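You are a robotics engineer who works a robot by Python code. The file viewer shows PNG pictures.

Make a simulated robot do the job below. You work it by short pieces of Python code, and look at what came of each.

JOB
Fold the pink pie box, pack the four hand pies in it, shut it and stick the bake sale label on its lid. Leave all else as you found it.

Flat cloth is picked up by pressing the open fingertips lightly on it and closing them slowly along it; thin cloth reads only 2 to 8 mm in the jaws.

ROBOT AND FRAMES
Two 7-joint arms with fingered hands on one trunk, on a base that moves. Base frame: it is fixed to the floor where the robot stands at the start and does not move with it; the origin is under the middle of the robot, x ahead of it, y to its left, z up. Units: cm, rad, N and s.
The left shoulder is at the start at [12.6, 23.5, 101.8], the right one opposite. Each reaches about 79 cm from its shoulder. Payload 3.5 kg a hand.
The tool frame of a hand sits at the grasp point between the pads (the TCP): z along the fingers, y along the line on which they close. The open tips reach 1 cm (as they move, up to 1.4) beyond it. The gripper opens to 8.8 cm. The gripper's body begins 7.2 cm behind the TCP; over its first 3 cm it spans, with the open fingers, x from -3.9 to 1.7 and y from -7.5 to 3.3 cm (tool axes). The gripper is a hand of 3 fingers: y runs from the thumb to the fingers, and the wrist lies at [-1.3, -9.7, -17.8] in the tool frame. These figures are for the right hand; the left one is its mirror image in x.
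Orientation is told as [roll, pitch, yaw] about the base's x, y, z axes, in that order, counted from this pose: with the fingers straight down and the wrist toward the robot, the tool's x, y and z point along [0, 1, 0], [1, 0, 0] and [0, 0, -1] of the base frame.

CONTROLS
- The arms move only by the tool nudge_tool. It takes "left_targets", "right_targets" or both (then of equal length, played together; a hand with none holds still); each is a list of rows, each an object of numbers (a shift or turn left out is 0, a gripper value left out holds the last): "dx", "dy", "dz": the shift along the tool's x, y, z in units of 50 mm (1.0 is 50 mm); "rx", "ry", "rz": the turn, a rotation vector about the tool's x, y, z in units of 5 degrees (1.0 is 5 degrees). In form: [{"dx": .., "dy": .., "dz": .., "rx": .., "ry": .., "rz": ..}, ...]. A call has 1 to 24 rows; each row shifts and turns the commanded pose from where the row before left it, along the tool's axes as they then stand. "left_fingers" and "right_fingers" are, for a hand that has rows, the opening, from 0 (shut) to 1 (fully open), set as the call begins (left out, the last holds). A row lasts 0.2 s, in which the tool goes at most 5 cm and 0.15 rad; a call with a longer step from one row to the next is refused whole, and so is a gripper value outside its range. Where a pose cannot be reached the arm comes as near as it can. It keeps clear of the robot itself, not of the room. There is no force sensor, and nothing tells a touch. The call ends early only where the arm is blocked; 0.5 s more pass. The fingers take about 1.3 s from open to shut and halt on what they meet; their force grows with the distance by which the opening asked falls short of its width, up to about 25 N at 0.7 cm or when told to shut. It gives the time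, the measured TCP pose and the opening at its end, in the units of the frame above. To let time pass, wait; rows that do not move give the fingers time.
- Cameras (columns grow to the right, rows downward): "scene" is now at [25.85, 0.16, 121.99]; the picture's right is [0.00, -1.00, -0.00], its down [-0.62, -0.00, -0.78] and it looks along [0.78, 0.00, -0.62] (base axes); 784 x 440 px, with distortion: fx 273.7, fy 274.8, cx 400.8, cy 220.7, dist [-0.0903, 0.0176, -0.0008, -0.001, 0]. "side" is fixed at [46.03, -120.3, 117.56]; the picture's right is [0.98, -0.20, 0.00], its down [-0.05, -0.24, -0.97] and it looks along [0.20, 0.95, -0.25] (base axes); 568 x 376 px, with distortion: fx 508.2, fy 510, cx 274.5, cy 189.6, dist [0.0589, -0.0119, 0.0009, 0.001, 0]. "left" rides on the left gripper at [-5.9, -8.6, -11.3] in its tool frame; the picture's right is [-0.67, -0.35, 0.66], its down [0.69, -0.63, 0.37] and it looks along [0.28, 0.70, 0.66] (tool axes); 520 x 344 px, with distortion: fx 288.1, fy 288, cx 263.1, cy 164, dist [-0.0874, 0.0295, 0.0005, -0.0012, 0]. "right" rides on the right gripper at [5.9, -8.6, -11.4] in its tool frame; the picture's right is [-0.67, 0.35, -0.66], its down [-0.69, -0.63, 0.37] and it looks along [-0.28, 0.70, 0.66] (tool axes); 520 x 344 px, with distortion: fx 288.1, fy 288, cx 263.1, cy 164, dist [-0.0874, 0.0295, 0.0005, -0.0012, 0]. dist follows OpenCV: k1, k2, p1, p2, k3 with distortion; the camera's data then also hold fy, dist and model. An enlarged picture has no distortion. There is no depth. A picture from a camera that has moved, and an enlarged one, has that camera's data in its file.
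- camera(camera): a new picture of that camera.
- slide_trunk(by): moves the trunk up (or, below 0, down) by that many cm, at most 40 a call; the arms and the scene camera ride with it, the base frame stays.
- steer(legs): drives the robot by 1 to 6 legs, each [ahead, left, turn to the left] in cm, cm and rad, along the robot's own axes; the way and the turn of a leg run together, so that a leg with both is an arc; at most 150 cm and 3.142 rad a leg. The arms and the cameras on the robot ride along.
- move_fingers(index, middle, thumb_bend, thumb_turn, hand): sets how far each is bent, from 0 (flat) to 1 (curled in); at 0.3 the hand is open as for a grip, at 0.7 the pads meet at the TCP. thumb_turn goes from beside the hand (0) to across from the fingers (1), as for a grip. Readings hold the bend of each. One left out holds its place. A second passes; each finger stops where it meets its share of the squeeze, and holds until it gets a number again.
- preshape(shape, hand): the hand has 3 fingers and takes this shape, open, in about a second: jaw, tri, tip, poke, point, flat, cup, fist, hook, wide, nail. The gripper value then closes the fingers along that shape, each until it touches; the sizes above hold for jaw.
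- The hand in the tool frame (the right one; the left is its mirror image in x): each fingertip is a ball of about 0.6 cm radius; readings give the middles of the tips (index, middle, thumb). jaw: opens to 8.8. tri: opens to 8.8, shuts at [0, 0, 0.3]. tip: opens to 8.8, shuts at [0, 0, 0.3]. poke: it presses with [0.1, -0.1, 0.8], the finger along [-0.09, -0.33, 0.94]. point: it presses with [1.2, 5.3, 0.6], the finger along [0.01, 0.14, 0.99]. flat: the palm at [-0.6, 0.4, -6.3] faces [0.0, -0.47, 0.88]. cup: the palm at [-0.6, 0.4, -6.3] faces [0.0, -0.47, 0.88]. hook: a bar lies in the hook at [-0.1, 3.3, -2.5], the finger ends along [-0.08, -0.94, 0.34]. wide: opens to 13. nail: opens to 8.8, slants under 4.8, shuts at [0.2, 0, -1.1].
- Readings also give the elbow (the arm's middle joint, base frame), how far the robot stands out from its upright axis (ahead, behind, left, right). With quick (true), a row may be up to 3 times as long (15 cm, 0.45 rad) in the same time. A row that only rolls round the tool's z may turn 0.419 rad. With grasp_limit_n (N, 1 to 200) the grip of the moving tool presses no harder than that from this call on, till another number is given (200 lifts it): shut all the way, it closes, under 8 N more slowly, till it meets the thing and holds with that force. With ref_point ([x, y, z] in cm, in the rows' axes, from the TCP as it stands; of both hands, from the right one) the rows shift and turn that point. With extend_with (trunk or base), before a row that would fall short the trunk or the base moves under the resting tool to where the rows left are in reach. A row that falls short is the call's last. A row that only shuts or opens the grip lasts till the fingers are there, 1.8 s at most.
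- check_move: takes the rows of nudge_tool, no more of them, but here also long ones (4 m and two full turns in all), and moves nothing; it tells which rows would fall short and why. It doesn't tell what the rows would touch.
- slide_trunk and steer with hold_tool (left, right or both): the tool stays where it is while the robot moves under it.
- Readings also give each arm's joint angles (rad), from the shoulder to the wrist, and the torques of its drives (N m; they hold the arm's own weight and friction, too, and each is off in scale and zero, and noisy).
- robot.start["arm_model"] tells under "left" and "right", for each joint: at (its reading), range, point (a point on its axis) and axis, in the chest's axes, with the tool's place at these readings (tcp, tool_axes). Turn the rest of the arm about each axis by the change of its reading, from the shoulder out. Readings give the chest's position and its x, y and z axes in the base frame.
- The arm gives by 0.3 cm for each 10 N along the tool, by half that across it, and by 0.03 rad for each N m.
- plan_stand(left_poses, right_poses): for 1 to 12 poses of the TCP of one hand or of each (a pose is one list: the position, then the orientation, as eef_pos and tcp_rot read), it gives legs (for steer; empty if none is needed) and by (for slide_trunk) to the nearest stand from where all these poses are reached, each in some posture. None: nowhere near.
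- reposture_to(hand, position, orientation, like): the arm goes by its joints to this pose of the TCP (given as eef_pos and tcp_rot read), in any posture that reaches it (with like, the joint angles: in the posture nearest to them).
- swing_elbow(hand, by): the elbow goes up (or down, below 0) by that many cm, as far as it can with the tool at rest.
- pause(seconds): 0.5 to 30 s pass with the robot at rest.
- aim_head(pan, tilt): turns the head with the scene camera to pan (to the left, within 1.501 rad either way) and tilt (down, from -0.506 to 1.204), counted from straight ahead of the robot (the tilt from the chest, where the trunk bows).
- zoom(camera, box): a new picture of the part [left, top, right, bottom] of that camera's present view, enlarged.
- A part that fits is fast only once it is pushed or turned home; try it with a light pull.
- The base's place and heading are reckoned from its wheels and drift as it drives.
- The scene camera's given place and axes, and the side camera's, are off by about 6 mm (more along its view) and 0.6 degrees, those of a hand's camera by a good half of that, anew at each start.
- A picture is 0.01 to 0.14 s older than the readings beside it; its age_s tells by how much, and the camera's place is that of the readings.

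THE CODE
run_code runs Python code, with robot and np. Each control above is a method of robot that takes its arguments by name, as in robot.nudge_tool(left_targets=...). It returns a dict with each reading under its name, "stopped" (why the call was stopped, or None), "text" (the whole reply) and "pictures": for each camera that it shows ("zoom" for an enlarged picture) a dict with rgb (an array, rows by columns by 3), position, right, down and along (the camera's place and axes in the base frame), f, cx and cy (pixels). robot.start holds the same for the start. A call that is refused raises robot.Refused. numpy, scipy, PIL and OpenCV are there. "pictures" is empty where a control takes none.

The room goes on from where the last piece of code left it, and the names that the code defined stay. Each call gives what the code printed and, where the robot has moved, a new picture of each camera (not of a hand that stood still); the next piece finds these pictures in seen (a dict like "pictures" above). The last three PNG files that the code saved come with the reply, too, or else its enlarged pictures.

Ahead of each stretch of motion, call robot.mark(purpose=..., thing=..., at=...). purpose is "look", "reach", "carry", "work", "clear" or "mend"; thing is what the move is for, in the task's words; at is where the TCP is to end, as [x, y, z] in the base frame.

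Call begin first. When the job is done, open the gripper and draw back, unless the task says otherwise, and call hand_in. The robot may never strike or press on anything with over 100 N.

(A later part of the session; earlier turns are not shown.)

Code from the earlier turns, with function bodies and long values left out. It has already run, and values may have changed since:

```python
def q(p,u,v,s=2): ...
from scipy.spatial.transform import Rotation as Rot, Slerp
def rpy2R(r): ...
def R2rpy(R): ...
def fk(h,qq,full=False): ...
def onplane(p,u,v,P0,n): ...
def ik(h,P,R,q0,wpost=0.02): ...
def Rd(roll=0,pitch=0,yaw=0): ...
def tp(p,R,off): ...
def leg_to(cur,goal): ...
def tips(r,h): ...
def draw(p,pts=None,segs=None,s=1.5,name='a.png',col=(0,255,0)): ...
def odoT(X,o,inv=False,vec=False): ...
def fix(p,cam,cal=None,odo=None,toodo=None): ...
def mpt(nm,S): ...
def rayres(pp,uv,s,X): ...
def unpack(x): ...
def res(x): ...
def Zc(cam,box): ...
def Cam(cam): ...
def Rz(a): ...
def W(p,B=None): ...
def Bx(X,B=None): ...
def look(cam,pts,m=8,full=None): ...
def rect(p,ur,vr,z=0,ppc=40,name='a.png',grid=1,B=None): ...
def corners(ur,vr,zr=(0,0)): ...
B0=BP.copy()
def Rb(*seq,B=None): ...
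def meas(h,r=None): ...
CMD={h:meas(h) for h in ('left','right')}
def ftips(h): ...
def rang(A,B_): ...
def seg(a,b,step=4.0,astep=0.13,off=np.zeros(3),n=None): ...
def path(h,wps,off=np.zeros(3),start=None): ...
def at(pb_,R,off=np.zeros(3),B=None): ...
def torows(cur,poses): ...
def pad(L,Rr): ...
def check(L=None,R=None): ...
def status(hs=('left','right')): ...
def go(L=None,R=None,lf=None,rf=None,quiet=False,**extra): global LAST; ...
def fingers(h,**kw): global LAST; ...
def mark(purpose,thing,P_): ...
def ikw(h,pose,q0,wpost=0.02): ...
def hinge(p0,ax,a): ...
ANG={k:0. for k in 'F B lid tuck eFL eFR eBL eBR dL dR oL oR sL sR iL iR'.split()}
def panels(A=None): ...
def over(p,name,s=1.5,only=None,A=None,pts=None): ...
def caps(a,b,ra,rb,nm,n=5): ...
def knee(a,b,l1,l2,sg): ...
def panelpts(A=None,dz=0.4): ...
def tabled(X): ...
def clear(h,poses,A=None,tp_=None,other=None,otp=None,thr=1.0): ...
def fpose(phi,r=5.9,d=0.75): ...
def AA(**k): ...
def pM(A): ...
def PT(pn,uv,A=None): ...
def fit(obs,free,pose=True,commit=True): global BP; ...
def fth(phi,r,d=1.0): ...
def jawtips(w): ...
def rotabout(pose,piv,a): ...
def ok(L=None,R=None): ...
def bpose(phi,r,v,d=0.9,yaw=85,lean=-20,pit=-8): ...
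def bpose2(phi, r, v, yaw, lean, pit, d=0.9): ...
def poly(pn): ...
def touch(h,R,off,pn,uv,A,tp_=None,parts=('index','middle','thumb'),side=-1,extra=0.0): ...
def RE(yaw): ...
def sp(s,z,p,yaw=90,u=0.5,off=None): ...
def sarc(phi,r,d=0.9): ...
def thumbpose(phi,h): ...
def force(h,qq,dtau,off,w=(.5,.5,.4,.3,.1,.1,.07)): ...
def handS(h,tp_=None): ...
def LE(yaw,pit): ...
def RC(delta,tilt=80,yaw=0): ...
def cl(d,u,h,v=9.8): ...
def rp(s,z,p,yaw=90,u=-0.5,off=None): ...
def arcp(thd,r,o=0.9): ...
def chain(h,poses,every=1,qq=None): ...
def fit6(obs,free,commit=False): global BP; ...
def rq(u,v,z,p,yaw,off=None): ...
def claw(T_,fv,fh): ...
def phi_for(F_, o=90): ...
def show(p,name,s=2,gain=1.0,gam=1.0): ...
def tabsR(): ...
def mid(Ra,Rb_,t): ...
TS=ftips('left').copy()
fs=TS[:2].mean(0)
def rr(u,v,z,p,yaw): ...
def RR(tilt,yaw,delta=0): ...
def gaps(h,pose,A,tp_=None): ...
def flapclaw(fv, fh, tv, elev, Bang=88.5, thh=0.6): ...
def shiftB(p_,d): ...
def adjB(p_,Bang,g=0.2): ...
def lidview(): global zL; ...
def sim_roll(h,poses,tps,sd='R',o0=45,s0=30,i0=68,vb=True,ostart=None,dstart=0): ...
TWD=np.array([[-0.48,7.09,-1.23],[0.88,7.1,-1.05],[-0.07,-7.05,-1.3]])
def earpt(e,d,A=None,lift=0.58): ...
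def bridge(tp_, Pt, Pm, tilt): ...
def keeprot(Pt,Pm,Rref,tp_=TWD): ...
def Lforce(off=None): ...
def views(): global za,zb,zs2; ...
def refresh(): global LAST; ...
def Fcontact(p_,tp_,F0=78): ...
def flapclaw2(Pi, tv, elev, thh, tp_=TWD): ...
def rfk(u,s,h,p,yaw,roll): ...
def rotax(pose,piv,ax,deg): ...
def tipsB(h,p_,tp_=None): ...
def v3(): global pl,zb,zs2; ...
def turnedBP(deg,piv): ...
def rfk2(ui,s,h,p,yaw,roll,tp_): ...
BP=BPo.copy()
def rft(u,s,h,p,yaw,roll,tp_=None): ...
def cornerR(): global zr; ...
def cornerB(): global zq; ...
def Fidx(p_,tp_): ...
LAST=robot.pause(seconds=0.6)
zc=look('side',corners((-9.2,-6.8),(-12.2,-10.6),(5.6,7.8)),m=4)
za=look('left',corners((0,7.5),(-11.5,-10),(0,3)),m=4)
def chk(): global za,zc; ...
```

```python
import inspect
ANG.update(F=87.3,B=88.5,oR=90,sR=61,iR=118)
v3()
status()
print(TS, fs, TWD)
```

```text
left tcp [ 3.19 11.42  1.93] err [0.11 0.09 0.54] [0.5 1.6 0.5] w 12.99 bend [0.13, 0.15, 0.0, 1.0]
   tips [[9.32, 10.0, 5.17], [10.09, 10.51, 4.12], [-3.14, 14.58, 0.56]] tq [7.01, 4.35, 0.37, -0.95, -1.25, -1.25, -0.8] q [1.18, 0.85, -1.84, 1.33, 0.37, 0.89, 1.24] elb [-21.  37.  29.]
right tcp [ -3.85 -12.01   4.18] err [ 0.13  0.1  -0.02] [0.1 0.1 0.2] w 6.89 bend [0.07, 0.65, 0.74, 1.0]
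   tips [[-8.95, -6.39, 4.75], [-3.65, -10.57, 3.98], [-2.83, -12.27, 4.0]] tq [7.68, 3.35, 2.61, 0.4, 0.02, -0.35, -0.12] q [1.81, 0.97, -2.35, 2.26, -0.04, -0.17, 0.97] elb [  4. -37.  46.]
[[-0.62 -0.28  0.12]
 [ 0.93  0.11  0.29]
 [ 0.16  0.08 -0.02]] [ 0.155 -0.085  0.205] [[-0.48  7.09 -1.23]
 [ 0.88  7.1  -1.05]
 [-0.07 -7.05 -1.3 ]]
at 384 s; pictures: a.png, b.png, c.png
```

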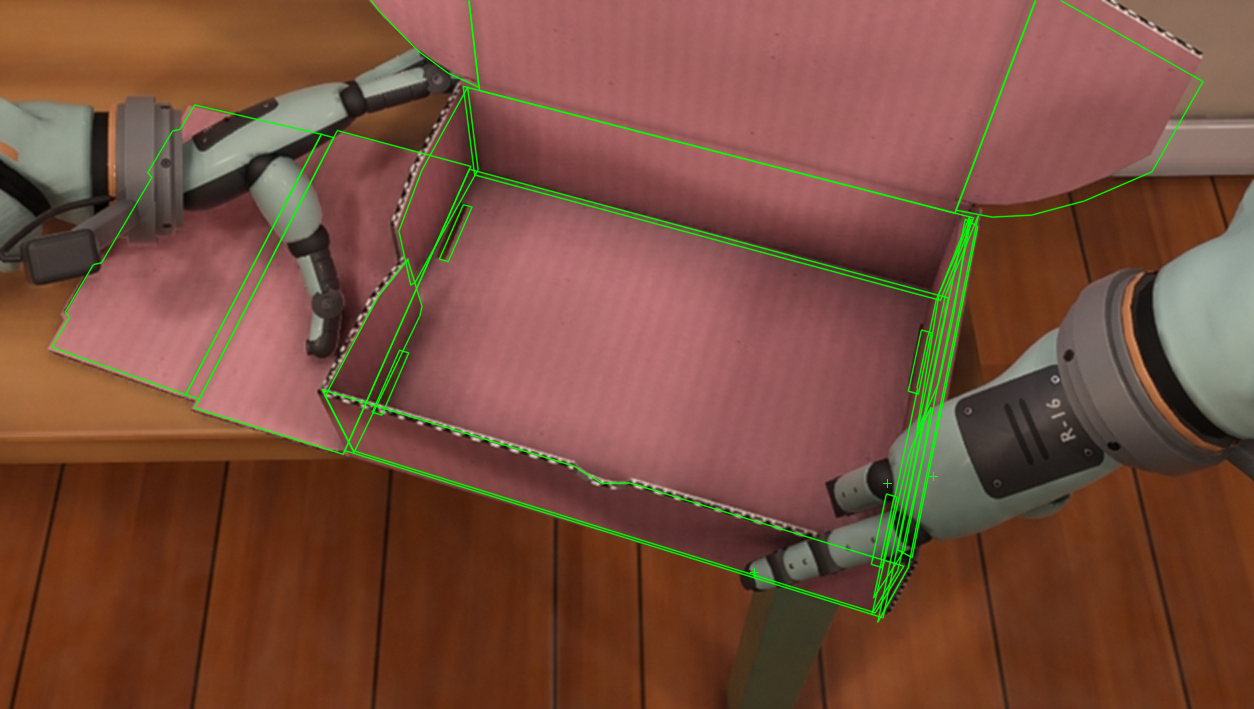

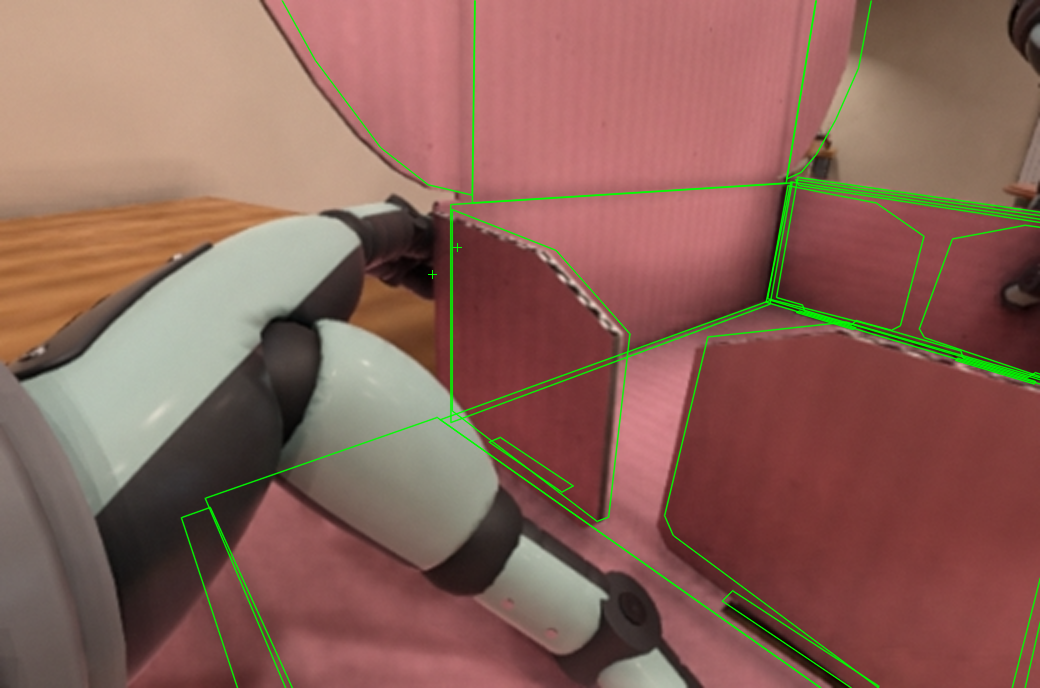

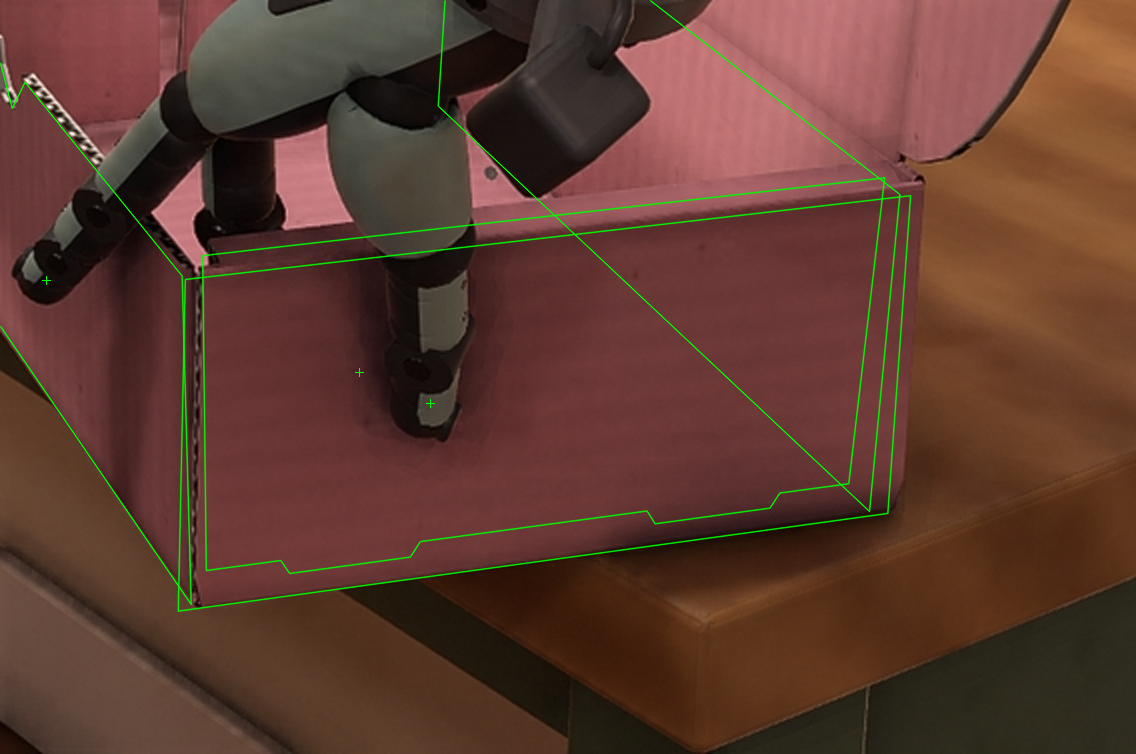

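```python
BP=BP.copy()
zs=look('side',corners((-10,11),(-13,-10),(0,8)),m=6)
def hh(pl_,pr_,tl_=None,tr_=None):
    S1,r1,n1=handS('left',tl_); S2,r2,n2=handS('right',tr_)
    X1=pl_[0]+S1@pl_[1].T; X2=pr_[0]+S2@pr_[1].T
    D=np.linalg.norm(X1[:,None]-X2[None],axis=2)-np.array(r1)[:,None]-np.array(r2)[None]
    i,j=np.unravel_index(D.argmin(),D.shape); return round(float(D.min()),2),n1[i],n2[j]
RP=Rb('y',-30,'z',-80)
cur=meas('left'); tp=tipsB('left',cur,TWD); print(tp)
for u_ in (3.5,4.3,5):
  for RPx,nm in ((Rb('y',-30,'z',-80),'30/-80'),(Rb('y',-30,'z',-90),'30/-90'),(Rb('y',-20,'z',-80),'20/-80'),(Rb('y',-40,'z',-85),'40/-85')):
    p_=at([u_,-11.25,7.9],RPx,fs)
    print(u_,nm,hh(p_,meas('right'),TS),gaps('left',p_,ANG,TS),tipsB('left',p_,TS).round(2).tolist())
```

```text
[[ 9.449  9.995  5.225]
 [10.033 10.441  4.067]
 [-2.992 14.718  0.426]]
3.5 30/-80 (3.58, 'palm', 'flange') {'index/iR': 0.04, 'middle/iR': 0.06, 'thumb/iR': 0.18, 'flange/lid': 1.14, 'wrist/lid': 1.38} [[2.7, -11.18, 7.88], [4.3, -11.32, 7.92], [3.51, -11.28, 8.18]]
3.5 30/-90 (3.86, 'palm', 'flange') {'wrist/lid': -1.64, 'flange/lid': -0.6, 'middle/iR': 0.06, 'index/iR': 0.1, 'thumb/iR': 0.18, 'palm/lid': 1.02} [[2.72, -11.04, 7.88], [4.27, -11.46, 7.92], [3.5, -11.28, 8.18]]
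3.5 20/-80 (2.71, 'palm', 'flange') {'middle/iR': 0.02, 'index/iR': 0.08, 'thumb/iR': 0.17, 'flange/lid': 0.94, 'wrist/lid': 1.08} [[2.7, -11.18, 7.91], [4.3, -11.32, 7.89], [3.52, -11.33, 8.17]]
3.5 40/-85 (4.34, 'index', 'palm') {'wrist/lid': -0.07, 'index/iR': 0.03, 'middle/iR': 0.09, 'thumb/iR': 0.19, 'flange/lid': 0.32, 'thumb/sR': 0.86} [[2.71, -11.11, 7.84], [4.29, -11.39, 7.96], [3.5, -11.23, 8.18]]
4.3 30/-80 (3.99, 'palm', 'flange') {'index/iR': 0.04, 'middle/iR': 0.06, 'thumb/iR': 0.18, 'flange/lid': 0.34, 'wrist/lid': 0.58, 'middle/dR': 1.51, 'palm/lid': 1.57} [[3.5, -11.18, 7.88], [5.1, -11.32, 7.92], [4.31, -11.28, 8.18]]
4.3 30/-90 (4.28, 'palm', 'flange') {'wrist/lid': -2.44, 'flange/lid': -0.9, 'middle/iR': 0.06, 'index/iR': 0.1, 'thumb/iR': 0.18, 'palm/lid': 0.22, 'middle/lid': 1.54, 'middle/dR': 1.6} [[3.52, -11.04, 7.88], [5.07, -11.46, 7.92], [4.3, -11.28, 8.18]]
4.3 20/-80 (3.22, 'palm', 'flange') {'middle/iR': 0.02, 'index/iR': 0.08, 'flange/lid': 0.14, 'thumb/iR': 0.17, 'wrist/lid': 0.28, 'palm/dR': 1.3, 'middle/dR': 1.32, 'palm/lid': 1.38} [[3.5, -11.18, 7.91], [5.1, -11.32, 7.89], [4.32, -11.33, 8.17]]
4.3 40/-85 (4.8, 'index', 'flange') {'wrist/lid': -0.87, 'flange/lid': -0.45, 'index/iR': 0.03, 'middle/iR': 0.09, 'thumb/iR': 0.19, 'thumb/sR': 0.86, 'palm/lid': 1.0} [[3.51, -11.11, 7.84], [5.09, -11.39, 7.96], [4.3, -11.23, 8.18]]
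5 30/-80 (4.41, 'palm', 'flange') {'flange/lid': -0.35, 'wrist/lid': -0.12, 'index/iR': 0.04, 'middle/iR': 0.06, 'thumb/iR': 0.18, 'middle/dR': 0.82, 'palm/lid': 0.87, 'middle/lid': 1.03} [[4.2, -11.18, 7.88], [5.8, -11.32, 7.92], [5.01, -11.28, 8.18]]
5 30/-90 (4.71, 'palm', 'flange') {'wrist/lid': -3.14, 'flange/lid': -0.69, 'palm/lid': -0.47, 'middle/iR': 0.06, 'index/iR': 0.1, 'thumb/iR': 0.18, 'middle/lid': 0.84, 'middle/dR': 0.9} [[4.22, -11.04, 7.88], [5.78, -11.46, 7.92], [5.01, -11.28, 8.18]]
5 20/-80 (3.73, 'palm', 'flange') {'flange/lid': -0.54, 'wrist/lid': -0.42, 'middle/iR': 0.02, 'index/iR': 0.08, 'thumb/iR': 0.17, 'palm/dR': 0.61, 'middle/dR': 0.62, 'palm/lid': 0.68} [[4.2, -11.18, 7.91], [5.8, -11.32, 7.89], [5.02, -11.33, 8.17]]
5 40/-85 (5.17, 'index', 'flange') {'wrist/lid': -1.57, 'flange/lid': -0.81, 'index/iR': 0.03, 'middle/iR': 0.09, 'thumb/iR': 0.19, 'palm/lid': 0.31, 'thumb/sR': 0.86, 'middle/dR': 0.98, 'middle/lid': 1.05} [[4.21, -11.11, 7.84], [5.79, -11.39, 7.96], [5.0, -11.23, 8.18]]
at 384 s; pictures: 834_zoom.png
```

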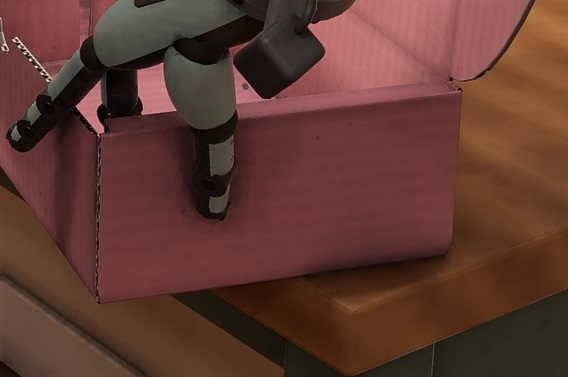

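```python
RP=Rb('y',-30,'z',-79)
cur=meas('left'); tp=tipsB('left',cur,TWD)
w1=keeprot(tp[2]+[0,0.3,2.2],tp[1]+[0.1,0.2,0.6],cur[1])
w2=shiftB(w1,[0,3.4,0.2])
w3=bridge(TWD,[-7.6,17.0,5.6],[6.4,15.6,5.9],52)
w4=bridge(TWD,[-8.6,15.2,11.0],[5.4,14.0,10.6],36)
for w in (w1,w2,w3,w4): print(Bx(w[0]).round(1),gaps('left',w,ANG,TWD),tipsB('left',w,TWD).round(1).tolist())
print(Rot.from_matrix(w4[1].T@RP).as_rotvec(degrees=True))
w5=at([-0.8,6,12.3],Rot.from_matrix(w4[1]).as_matrix()@Rot.from_rotvec(0.45*Rot.from_matrix(w4[1].T@RP).as_rotvec()).as_matrix())
w6=at([2.0,-4,12.0],RP,fs)
w7=at([3.9,-11.25,9.3],RP,fs)
LA=path('left',[(w1,1.3),(w2,2),(w3,2.2),(w4,3)],start=CMD['left'])
LB=path('left',[(w5,2.2),(w6,2.0),(w7,1.8)],start=w4)
for p_ in LA: print(Bx(p_[0]).round(1),gaps('left',p_,ANG,TWD))
n=len(LB)
for i,p_ in enumerate(LB):
    f_=min(1,(i+1)*0.2/4.0); tp_=TWD*(1-f_)+TS*f_
    print(i,Bx(p_[0]).round(1),gaps('left',p_,ANG,tp_),hh(p_,meas('right'),tp_))
ok(LA+LB); chain('left',LA+LB,4)
```

```text
[ 3.2 11.7  3.3] {'index/dL': 0.16, 'index/eBL': 1.0, 'index/B': 1.58, 'thumb/table': 2.21} [[9.8, 10.1, 5.9], [10.2, 10.6, 4.7], [-3.1, 15.0, 2.6]]
[ 3.2 15.1  3.5] {'thumb/table': 2.41} [[9.8, 13.5, 6.1], [10.2, 14.0, 4.9], [-3.1, 18.4, 2.8]]
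[-0.7 15.1  5.3] {} [[6.3, 14.9, 7.1], [6.5, 15.6, 5.9], [-7.7, 17.0, 5.6]]
[-1.7 13.6 10.1] {} [[5.3, 13.0, 11.5], [5.5, 14.0, 10.6], [-8.7, 15.2, 11.0]]
[-1.835 11.539 73.51 ]
[ 3.1 11.5  2.4] {'thumb/oL': 0.45, 'index/dL': 0.54, 'index/eBL': 0.71, 'index/B': 1.09, 'thumb/table': 0.75}
[ 3.2 11.7  3.3] {'index/dL': 0.16, 'index/eBL': 1.0, 'index/B': 1.58, 'thumb/table': 2.21}
[ 3.2 13.4  3.4] {'index/dL': 1.16, 'index/eBL': 1.48, 'thumb/table': 2.31}
[ 3.2 15.1  3.5] {'thumb/table': 2.41}
[ 1.9 15.1  4.1] {'index/dL': 1.47}
[ 0.6 15.1  4.7] {'index/dL': 1.4}
[-0.7 15.1  5.3] {}
[-1.1 14.6  6.9] {'index/dL': 1.43}
[-1.4 14.1  8.5] {'middle/dL': 1.59}
[-1.7 13.6 10.1] {}
0 [-1.6 12.1 10.5] {} (20.25, 'thumb', 'index')
1 [-1.4 10.6 11. ] {} (19.26, 'thumb', 'index')
2 [-1.2  9.  11.4] {} (17.86, 'index', 'palm')
3 [-1.   7.5 11.9] {} (16.12, 'index', 'palm')
4 [-0.8  6.  12.3] {} (14.49, 'index', 'palm')
5 [-0.4  4.3 12.3] {} (12.89, 'index', 'palm')
6 [ 0.1  2.7 12.3] {} (11.41, 'index', 'palm')
7 [ 0.5  1.  12.3] {} (10.08, 'index', 'palm')
8 [ 1.  -0.7 12.2] {} (8.8, 'index', 'palm')
9 [ 1.4 -2.3 12.2] {} (7.65, 'index', 'palm')
10 [ 1.8 -4.  12.2] {} (6.58, 'index', 'palm')
11 [ 2.2 -5.5 11.7] {} (5.48, 'index', 'flange')
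12 [ 2.6 -6.9 11.1] {} (4.48, 'index', 'flange')
13 [ 3.  -8.4 10.6] {} (3.5, 'index', 'flange')
14 [ 3.4 -9.8 10.1] {'flange/lid': 1.36} (2.9, 'index', 'flange')
15 [  3.7 -11.3   9.5] {'flange/lid': 0.97, 'wrist/lid': 1.32, 'thumb/sR': 1.57} (2.61, 'index', 'flange')
check n=26: every row is in reach
0 [ 1.22  0.85 -1.88  1.33  0.37  0.88  1.3 ] 0.0 0.0
4 [ 1.29  0.99 -1.94  1.47  0.42  0.77  1.41] 0.0 0.0
8 [ 1.34  1.25 -1.8   1.99  0.75  0.05  1.45] 0.0 0.0
12 [ 1.41  1.19 -1.76  2.07  0.62 -0.02  1.34] 0.0 0.0
16 [ 1.47  1.   -1.77  1.96  0.4   0.16  1.14] 0.0 0.0
20 [ 1.56  0.76 -1.8   1.76  0.17  0.38  0.95] 0.0 0.0
24 [ 1.53  0.56 -1.77  1.62  0.2   0.31  0.97] 0.0 0.0
25 [ 1.52  0.51 -1.76  1.58  0.2   0.3   0.97] 0.0 0.0
at 384 s; pictures: scene, side
```

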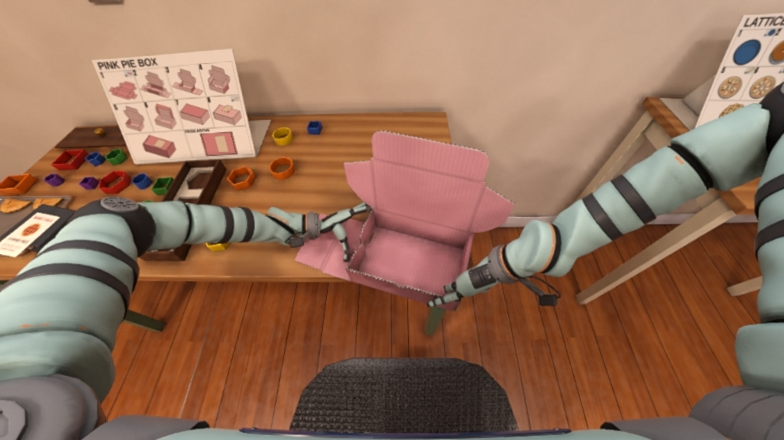

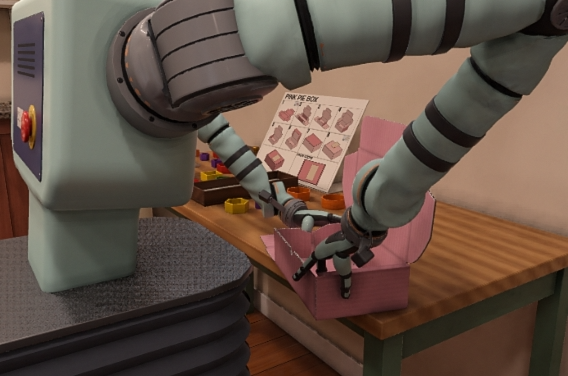

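```python
w1=keeprot(tp[2]+[0,0.3,2.2],tp[1]+[0.1,0.3,0.2],cur[1]); w2=shiftB(w1,[0,3.4,0.2])
LA=path('left',[(w1,1.3),(w2,2),(w3,2.2),(w4,3)],start=CMD['left'])
mark('reach','right side wall of the pie box',w7[0])
if go(LA,quiet=True):
    go(LB+[w7]*3,lf=0.0)
    v3(); 
```

```text
t 391.8
left tcp [  3.78 -11.23   9.67] err [0.04 0.02 0.15] [-0.2 -0.   0.4] w 0.01 bend [0.7, 0.71, 0.7, 1.0]
   tips [[3.37, -11.69, 9.56], [4.78, -11.39, 9.53], [3.76, -10.73, 9.14]] tq [13.79, 3.57, 5.68, -0.1, 0.15, 0.28, 0.12] q [1.53, 0.52, -1.76, 1.6, 0.26, 0.28, 0.93] elb [-11.  27.  35.]
right tcp [ -3.83 -12.07   4.16] err [ 0.15  0.04 -0.04] [0.2 0.2 0.2] w 6.86 bend [0.08, 0.65, 0.74, 1.0]
   tips [[-8.8, -6.59, 4.8], [-3.64, -10.63, 3.96], [-2.81, -12.33, 3.98]] tq [7.07, 2.33, 3.12, 0.92, 0.01, 0.13, -0.04] q [1.81, 0.97, -2.35, 2.26, -0.04, -0.18, 0.97] elb [  4. -37.  46.]
at 392 s; pictures: scene, left, side, a.png, b.png, c.png
```

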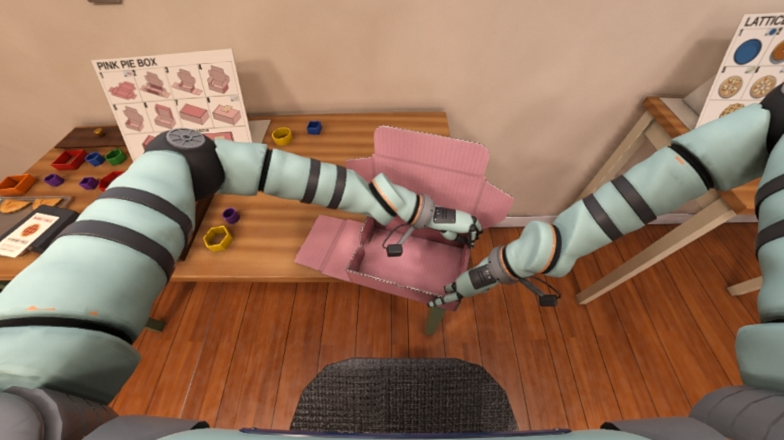

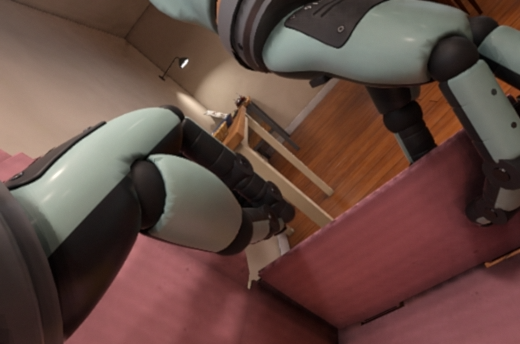

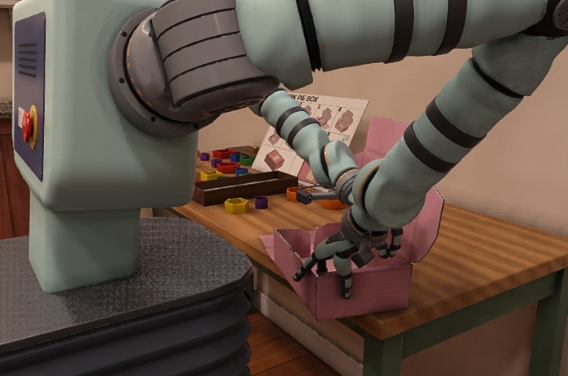

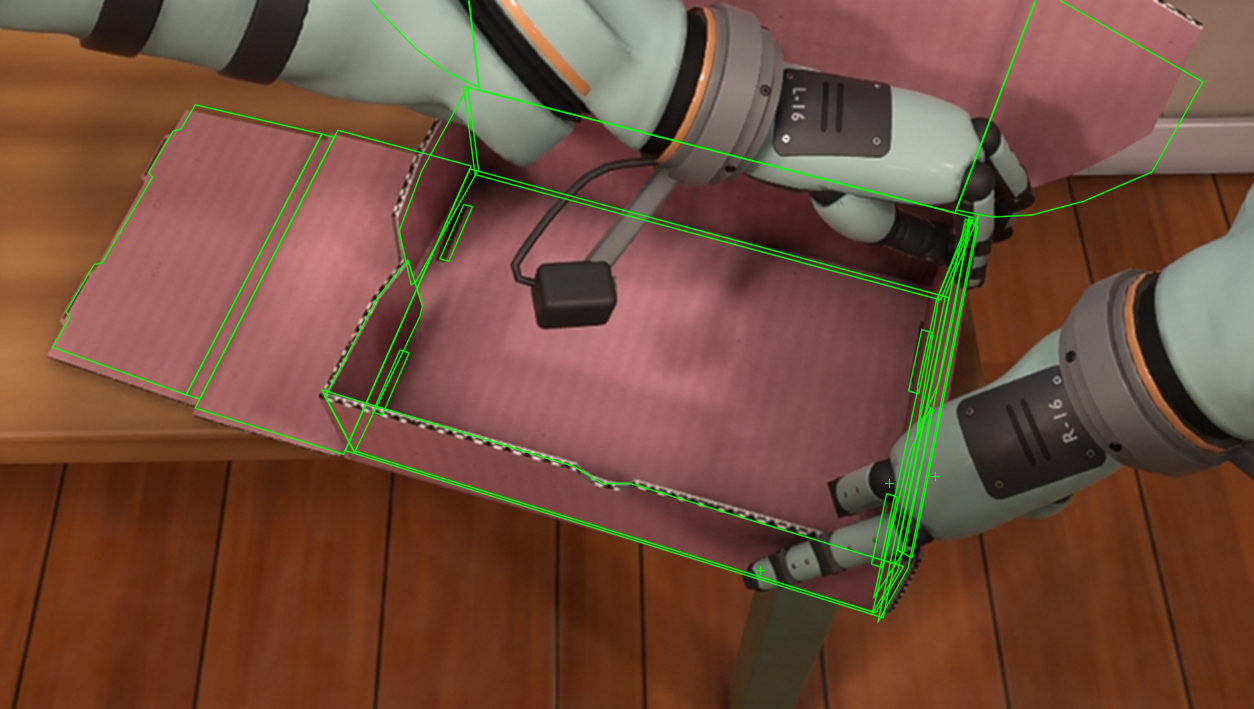

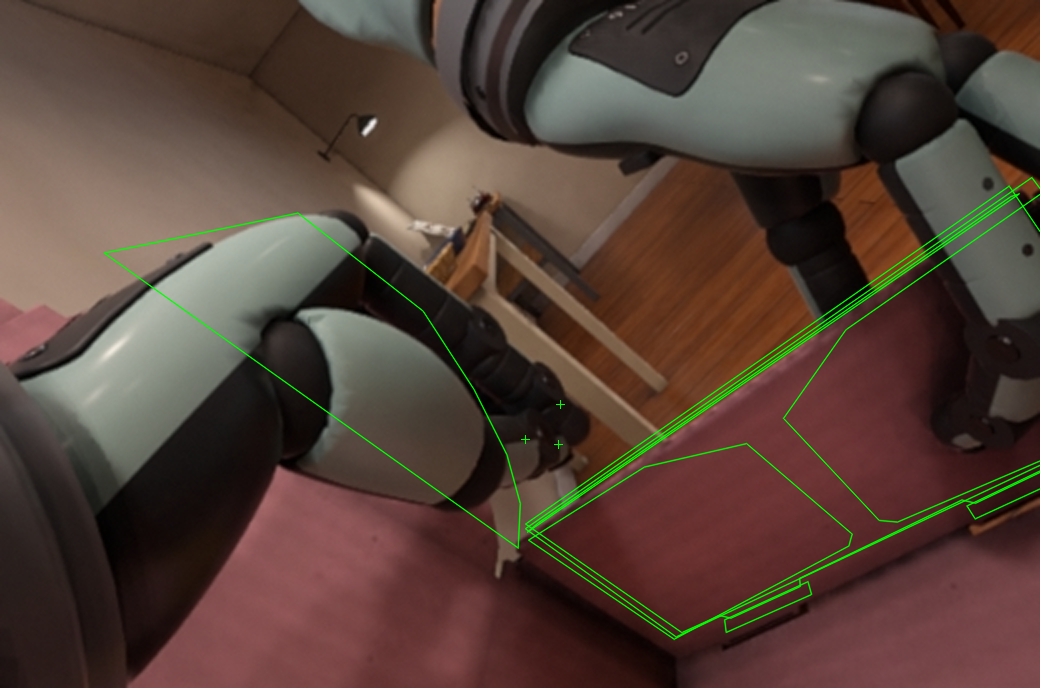

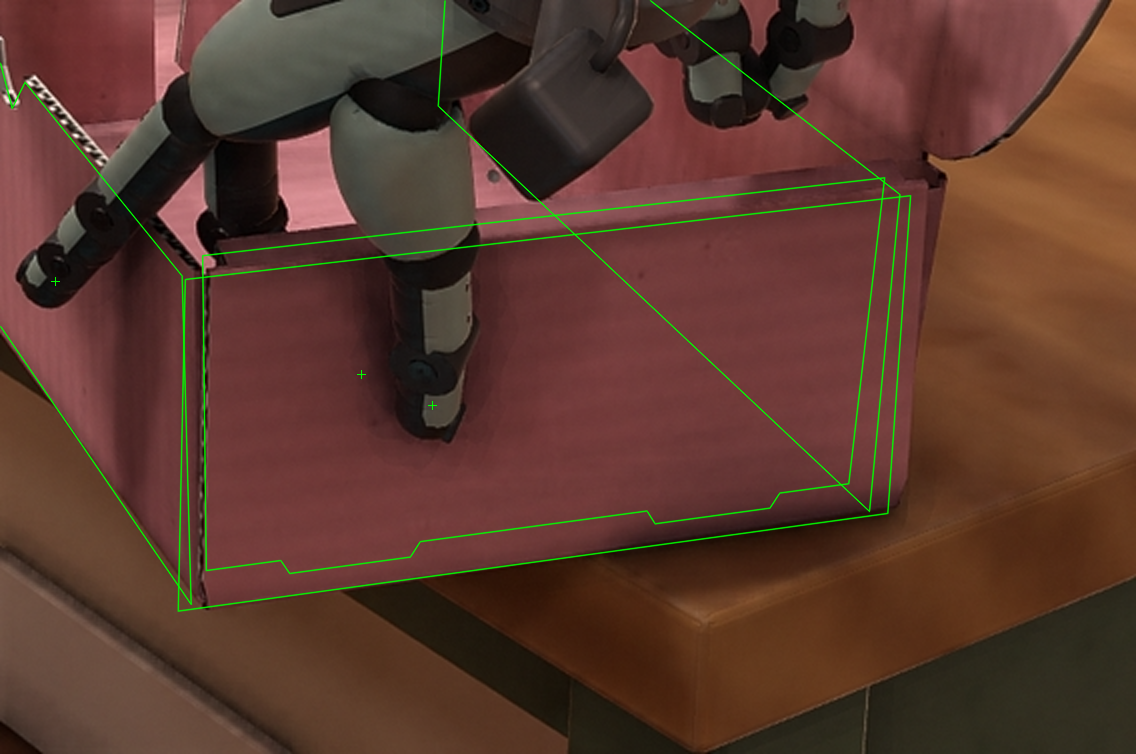

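```python
t0=np.array(LAST['left_joint torques']); print(ftips('left'))
zq=look('scene',corners((-8,9),(-13,-9.5),(6.4,10)),m=4); show(zq,'a.png',1.6,1.4,0.85)
over(zq,'b.png',1.6,only=['sR'],pts=np.vstack([tips(LAST,'left'),tips(LAST,'right')]))
zc=look('side',corners((2,9),(-12.2,-10.6),(5.6,10.8)),m=4); show(zc,'c.png',1.8,1.8,0.8)
print(Bx(zq['position']),Bx(zc['position']))
```

```text
[[-0.49  0.27  0.28]
 [ 0.95  0.24  0.3 ]
 [ 0.08 -0.69  0.21]]
[-26.012  -6.328  58.069] [-31.831 -78.464  39.392]
at 392 s; pictures: a.png, b.png, c.png
```

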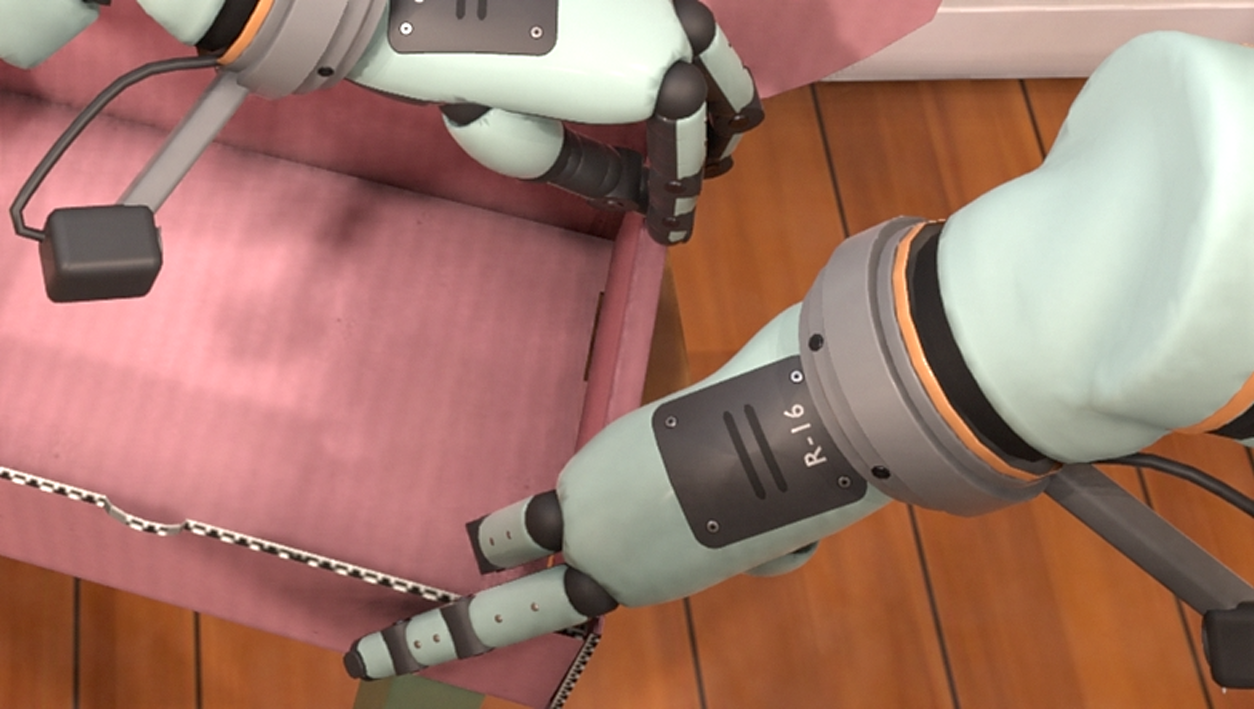

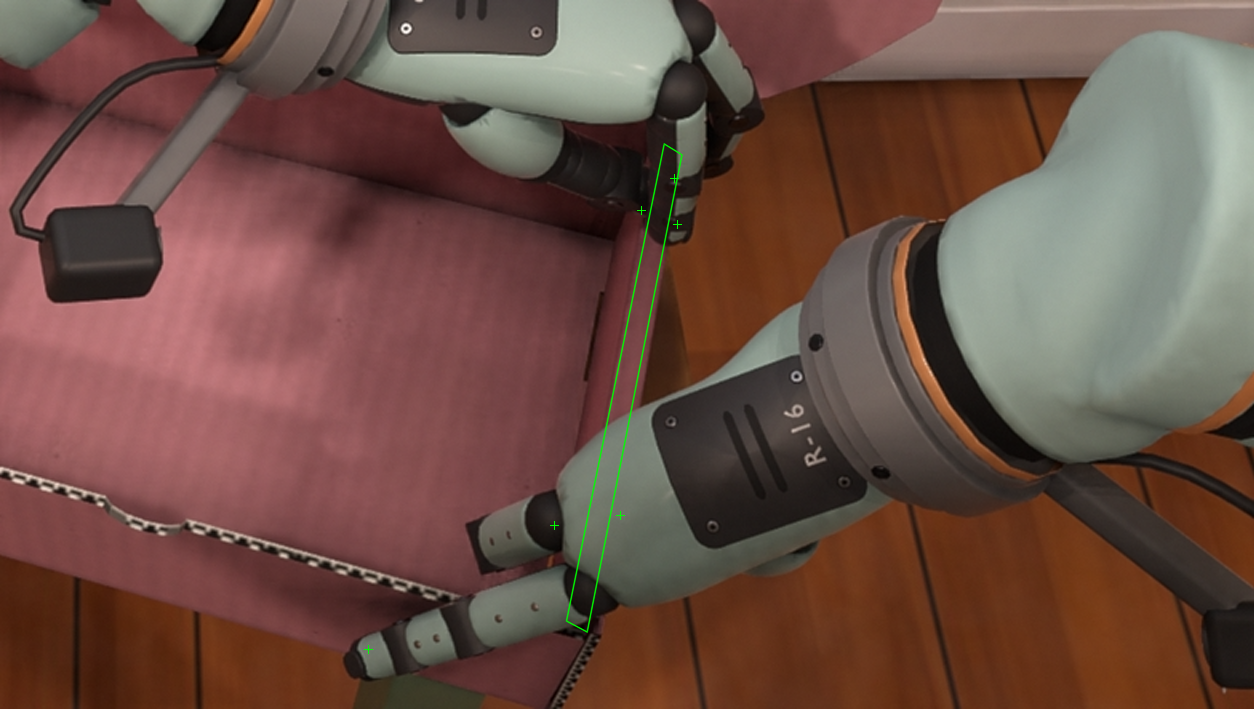

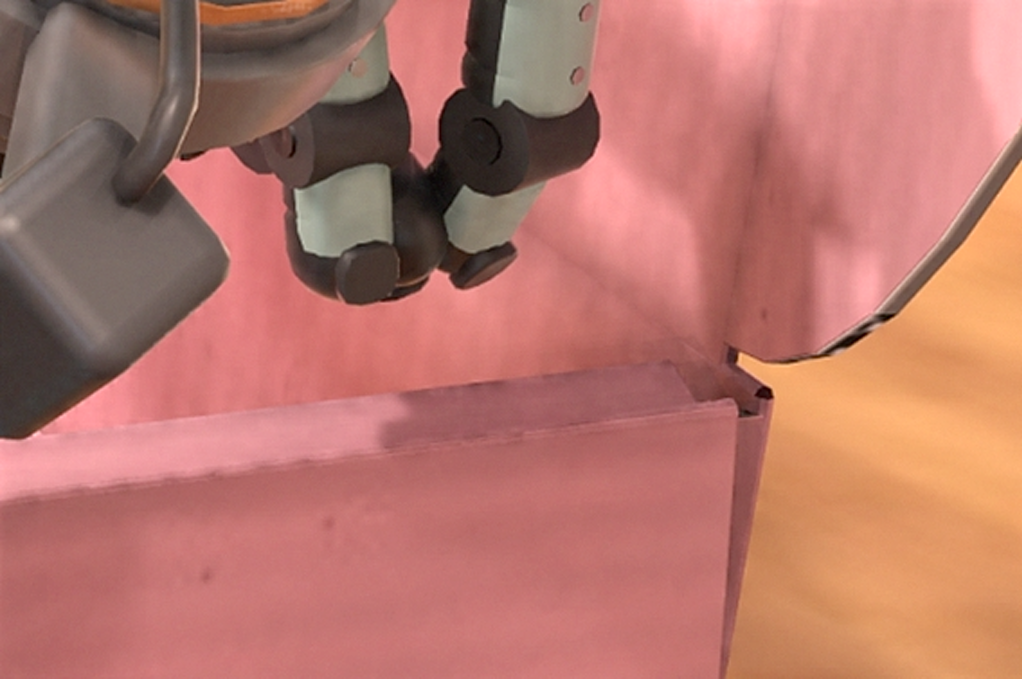

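```python
cornerR()
zc=look('side',corners((6.3,9.3),(-12.2,-10.6),(6.0,8.2)),m=3); show(zc,'c.png',1.8,1.8,0.8)
za=look('left',corners((1.5,7.5),(-11.6,-10.2),(-0.5,1.2)),m=4); show(za,'a.png',2,2.2,0.75)
```

```text
at 392 s; pictures: b.png, c.png, a.png
```

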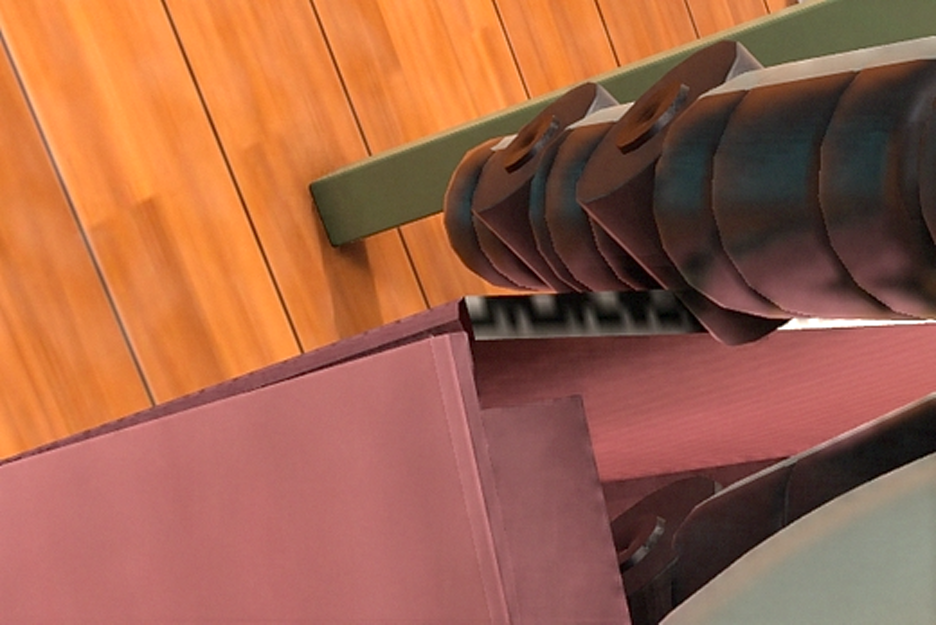

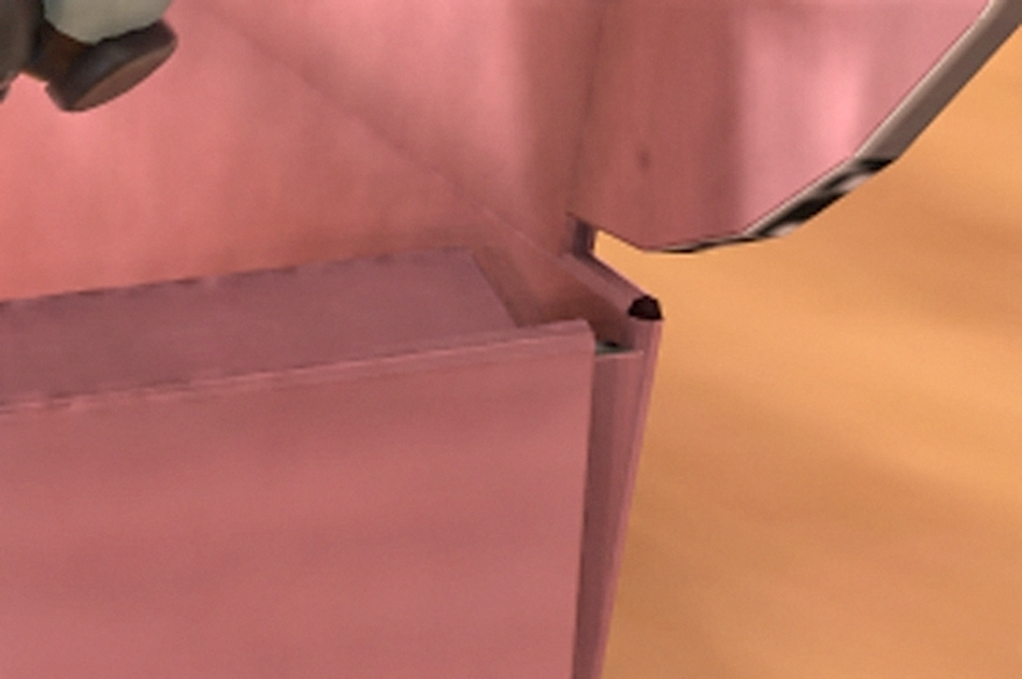

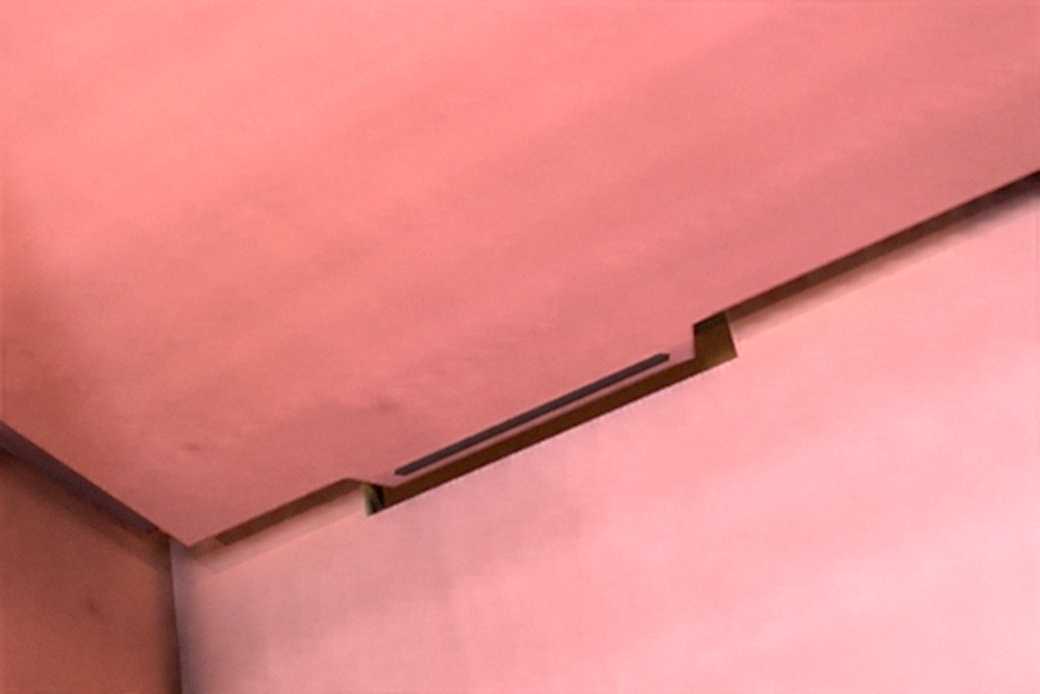

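```python
def onv(p,px,s,v):
    d=np.array(p['along'])+np.array(p['right'])*((px[0]+.5)/s-.5-p['cx'])/p['f']+np.array(p['down'])*((px[1]+.5)/s-.5-p['cy'])/p['f']
    o=Bx(p['position']); d=d@Rz(BP[3]); return o+d*(v-o[1])/d[1]
for nm,px,v in (('outer top corner',(592,335),-11.95),('B corner',(645,305),-11.5),('B/lid corner',(565,255),-10.72),('strip outer',(518,326),-11.82),('strip inner',(470,250),-11.25),('ear top at root',(630,350),-11.65),('B edge low',(590,670),-11.6),('outer low',(574,670),-11.97)):
    print(nm,onv(zc,px,1.8,v).round(2))
zs=Cam('side'); zs=look('side',corners((5,12),(-12,-10),(0,8)),m=3); show(zs,'a.png',2,1.8,0.8)
zL=lidview(); over(zL,'b.png',1.8,only=['lid','tuck','dR'],A=dict(ANG,B=84))
```

```text
outer top corner [  8.01 -11.95   7.32]
B corner [  8.61 -11.5    7.25]
B/lid corner [  8.53 -10.72   7.25]
strip outer [  7.61 -11.82   7.36]
strip inner [  7.6  -11.25   7.6 ]
ear top at root [  8.45 -11.65   7.05]
B edge low [  8.37 -11.6    5.02]
outer low [  8.04 -11.97   5.22]
at 392 s; pictures: a.png, b.png
```

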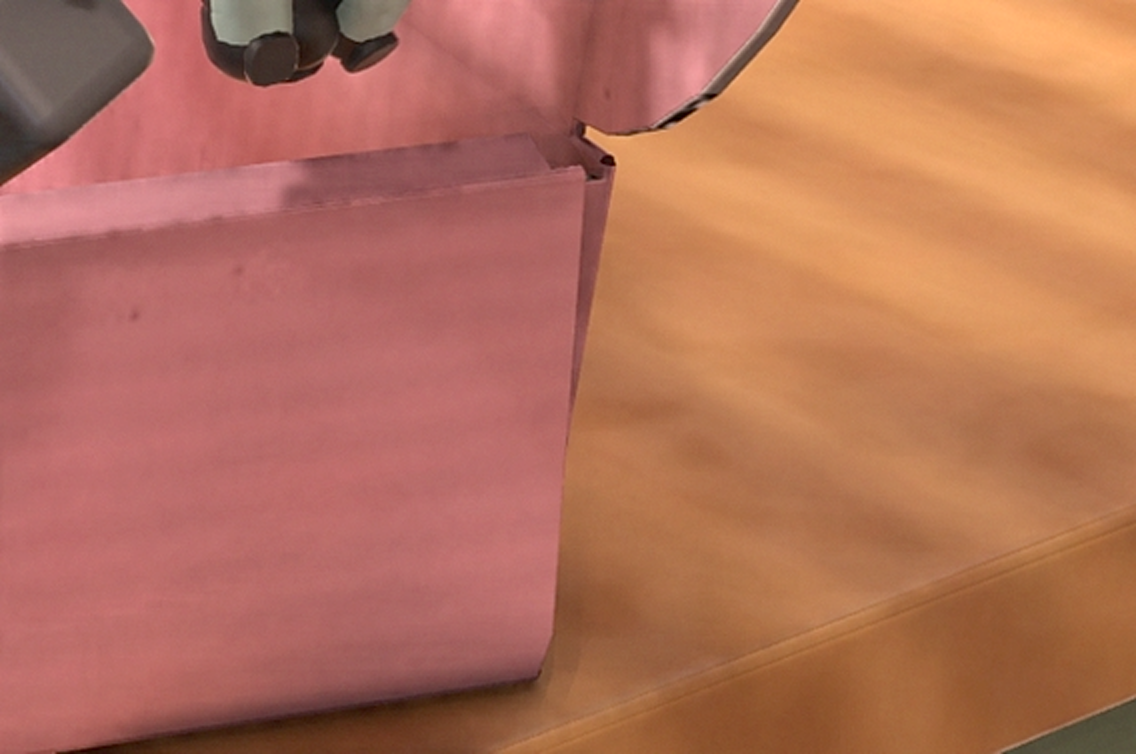

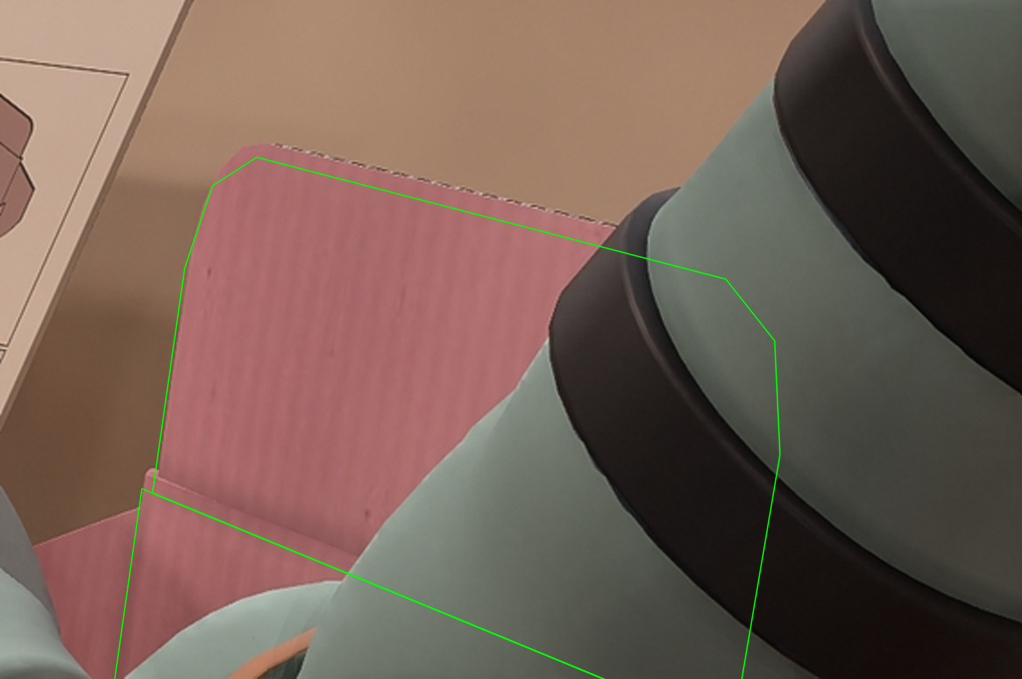

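```python
ANG['B']=84
TP=ftips('left'); fo=(TP[0]+TP[1])/2
for tilt in (12,18):
  for yaw in (-80,-84):
    p_=at([3.7,-11.33,8.0],Rb('y',-tilt,'z',yaw),fo)
    print(tilt,yaw,hh(p_,meas('right'),TP),gaps('left',p_,dict(ANG,B=85.6),TP),tipsB('left',p_,TP).round(2).tolist())
print(Bx(W([3.7,-11.5,0]),B0))
```

```text
12 -80 (2.37, 'palm', 'flange') {'index/iR': 0.15, 'middle/iR': 0.16, 'thumb/sR': 0.32, 'flange/lid': 1.59} [[2.99, -11.47, 8.01], [4.41, -11.19, 7.99], [3.39, -10.43, 7.88]]
12 -84 (2.39, 'palm', 'flange') {'index/iR': 0.14, 'middle/iR': 0.15, 'thumb/sR': 0.33, 'wrist/tuck': 0.97, 'flange/lid': 1.04} [[2.99, -11.42, 8.01], [4.41, -11.24, 7.99], [3.45, -10.41, 7.88]]
18 -80 (2.79, 'palm', 'flange') {'index/iR': 0.15, 'middle/iR': 0.16, 'thumb/sR': 0.24} [[2.99, -11.47, 8.01], [4.41, -11.19, 7.99], [3.39, -10.45, 7.78]]
18 -84 (2.86, 'palm', 'flange') {'index/iR': 0.14, 'middle/iR': 0.14, 'thumb/sR': 0.25, 'wrist/lid': 1.01, 'flange/lid': 1.09} [[2.99, -11.42, 8.01], [4.41, -11.24, 7.99], [3.45, -10.43, 7.78]]
[-13.846 -26.25    0.   ]
at 392 s; pictures: none, as the robot has not moved
```

```python
RP=Rb('y',-18,'z',-84)
def pp(h,v=-11.35,u=3.8): return at([u,v,h],RP,fo)
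L=path('left',[(pp(8.3),0.7),(pp(7.15),0.3)],off=fo)
mark('work','right side wall of the pie box',pp(7.15)[0])
go(L+[L[-1]]*3)
print(Lforce(fo)); chk()
```

```text
t 394.5
left tcp [  3.55 -11.15   8.09] err [ 0.02 -0.1   0.74] [-0.2 -0.6  0.2] w 0.01 bend [0.72, 0.72, 0.71, 1.0]
   tips [[2.99, -11.06, 7.83], [4.46, -11.3, 7.95], [3.7, -11.12, 8.11]] tq [6.65, 4.01, -3.69, -1.46, -0.8, -1.46, -0.02] q [1.75, 0.4, -1.98, 1.54, 0.26, 0.33, 1.06] elb [-9. 23. 40.]
right tcp [ -3.94 -12.02   4.13] err [ 0.04  0.09 -0.07] [0.1 0.1 0.1] w 7.27 bend [0.05, 0.64, 0.74, 1.0]
   tips [[-9.13, -6.3, 4.93], [-3.74, -10.58, 3.93], [-2.93, -12.29, 3.99]] tq [7.25, 1.54, 2.98, 2.09, 0.04, 0.51, -0.01] q [1.81, 0.97, -2.35, 2.26, -0.04, -0.17, 0.97] elb [  4. -37.  45.]
(array([-2.551, -5.864, 18.215]), array([-0.65, -0.19, -0.35, -0.65,  0.15,  0.11,  0.08]))
at 395 s; pictures: scene, right, left, side, b.png, c.png, a.png
```

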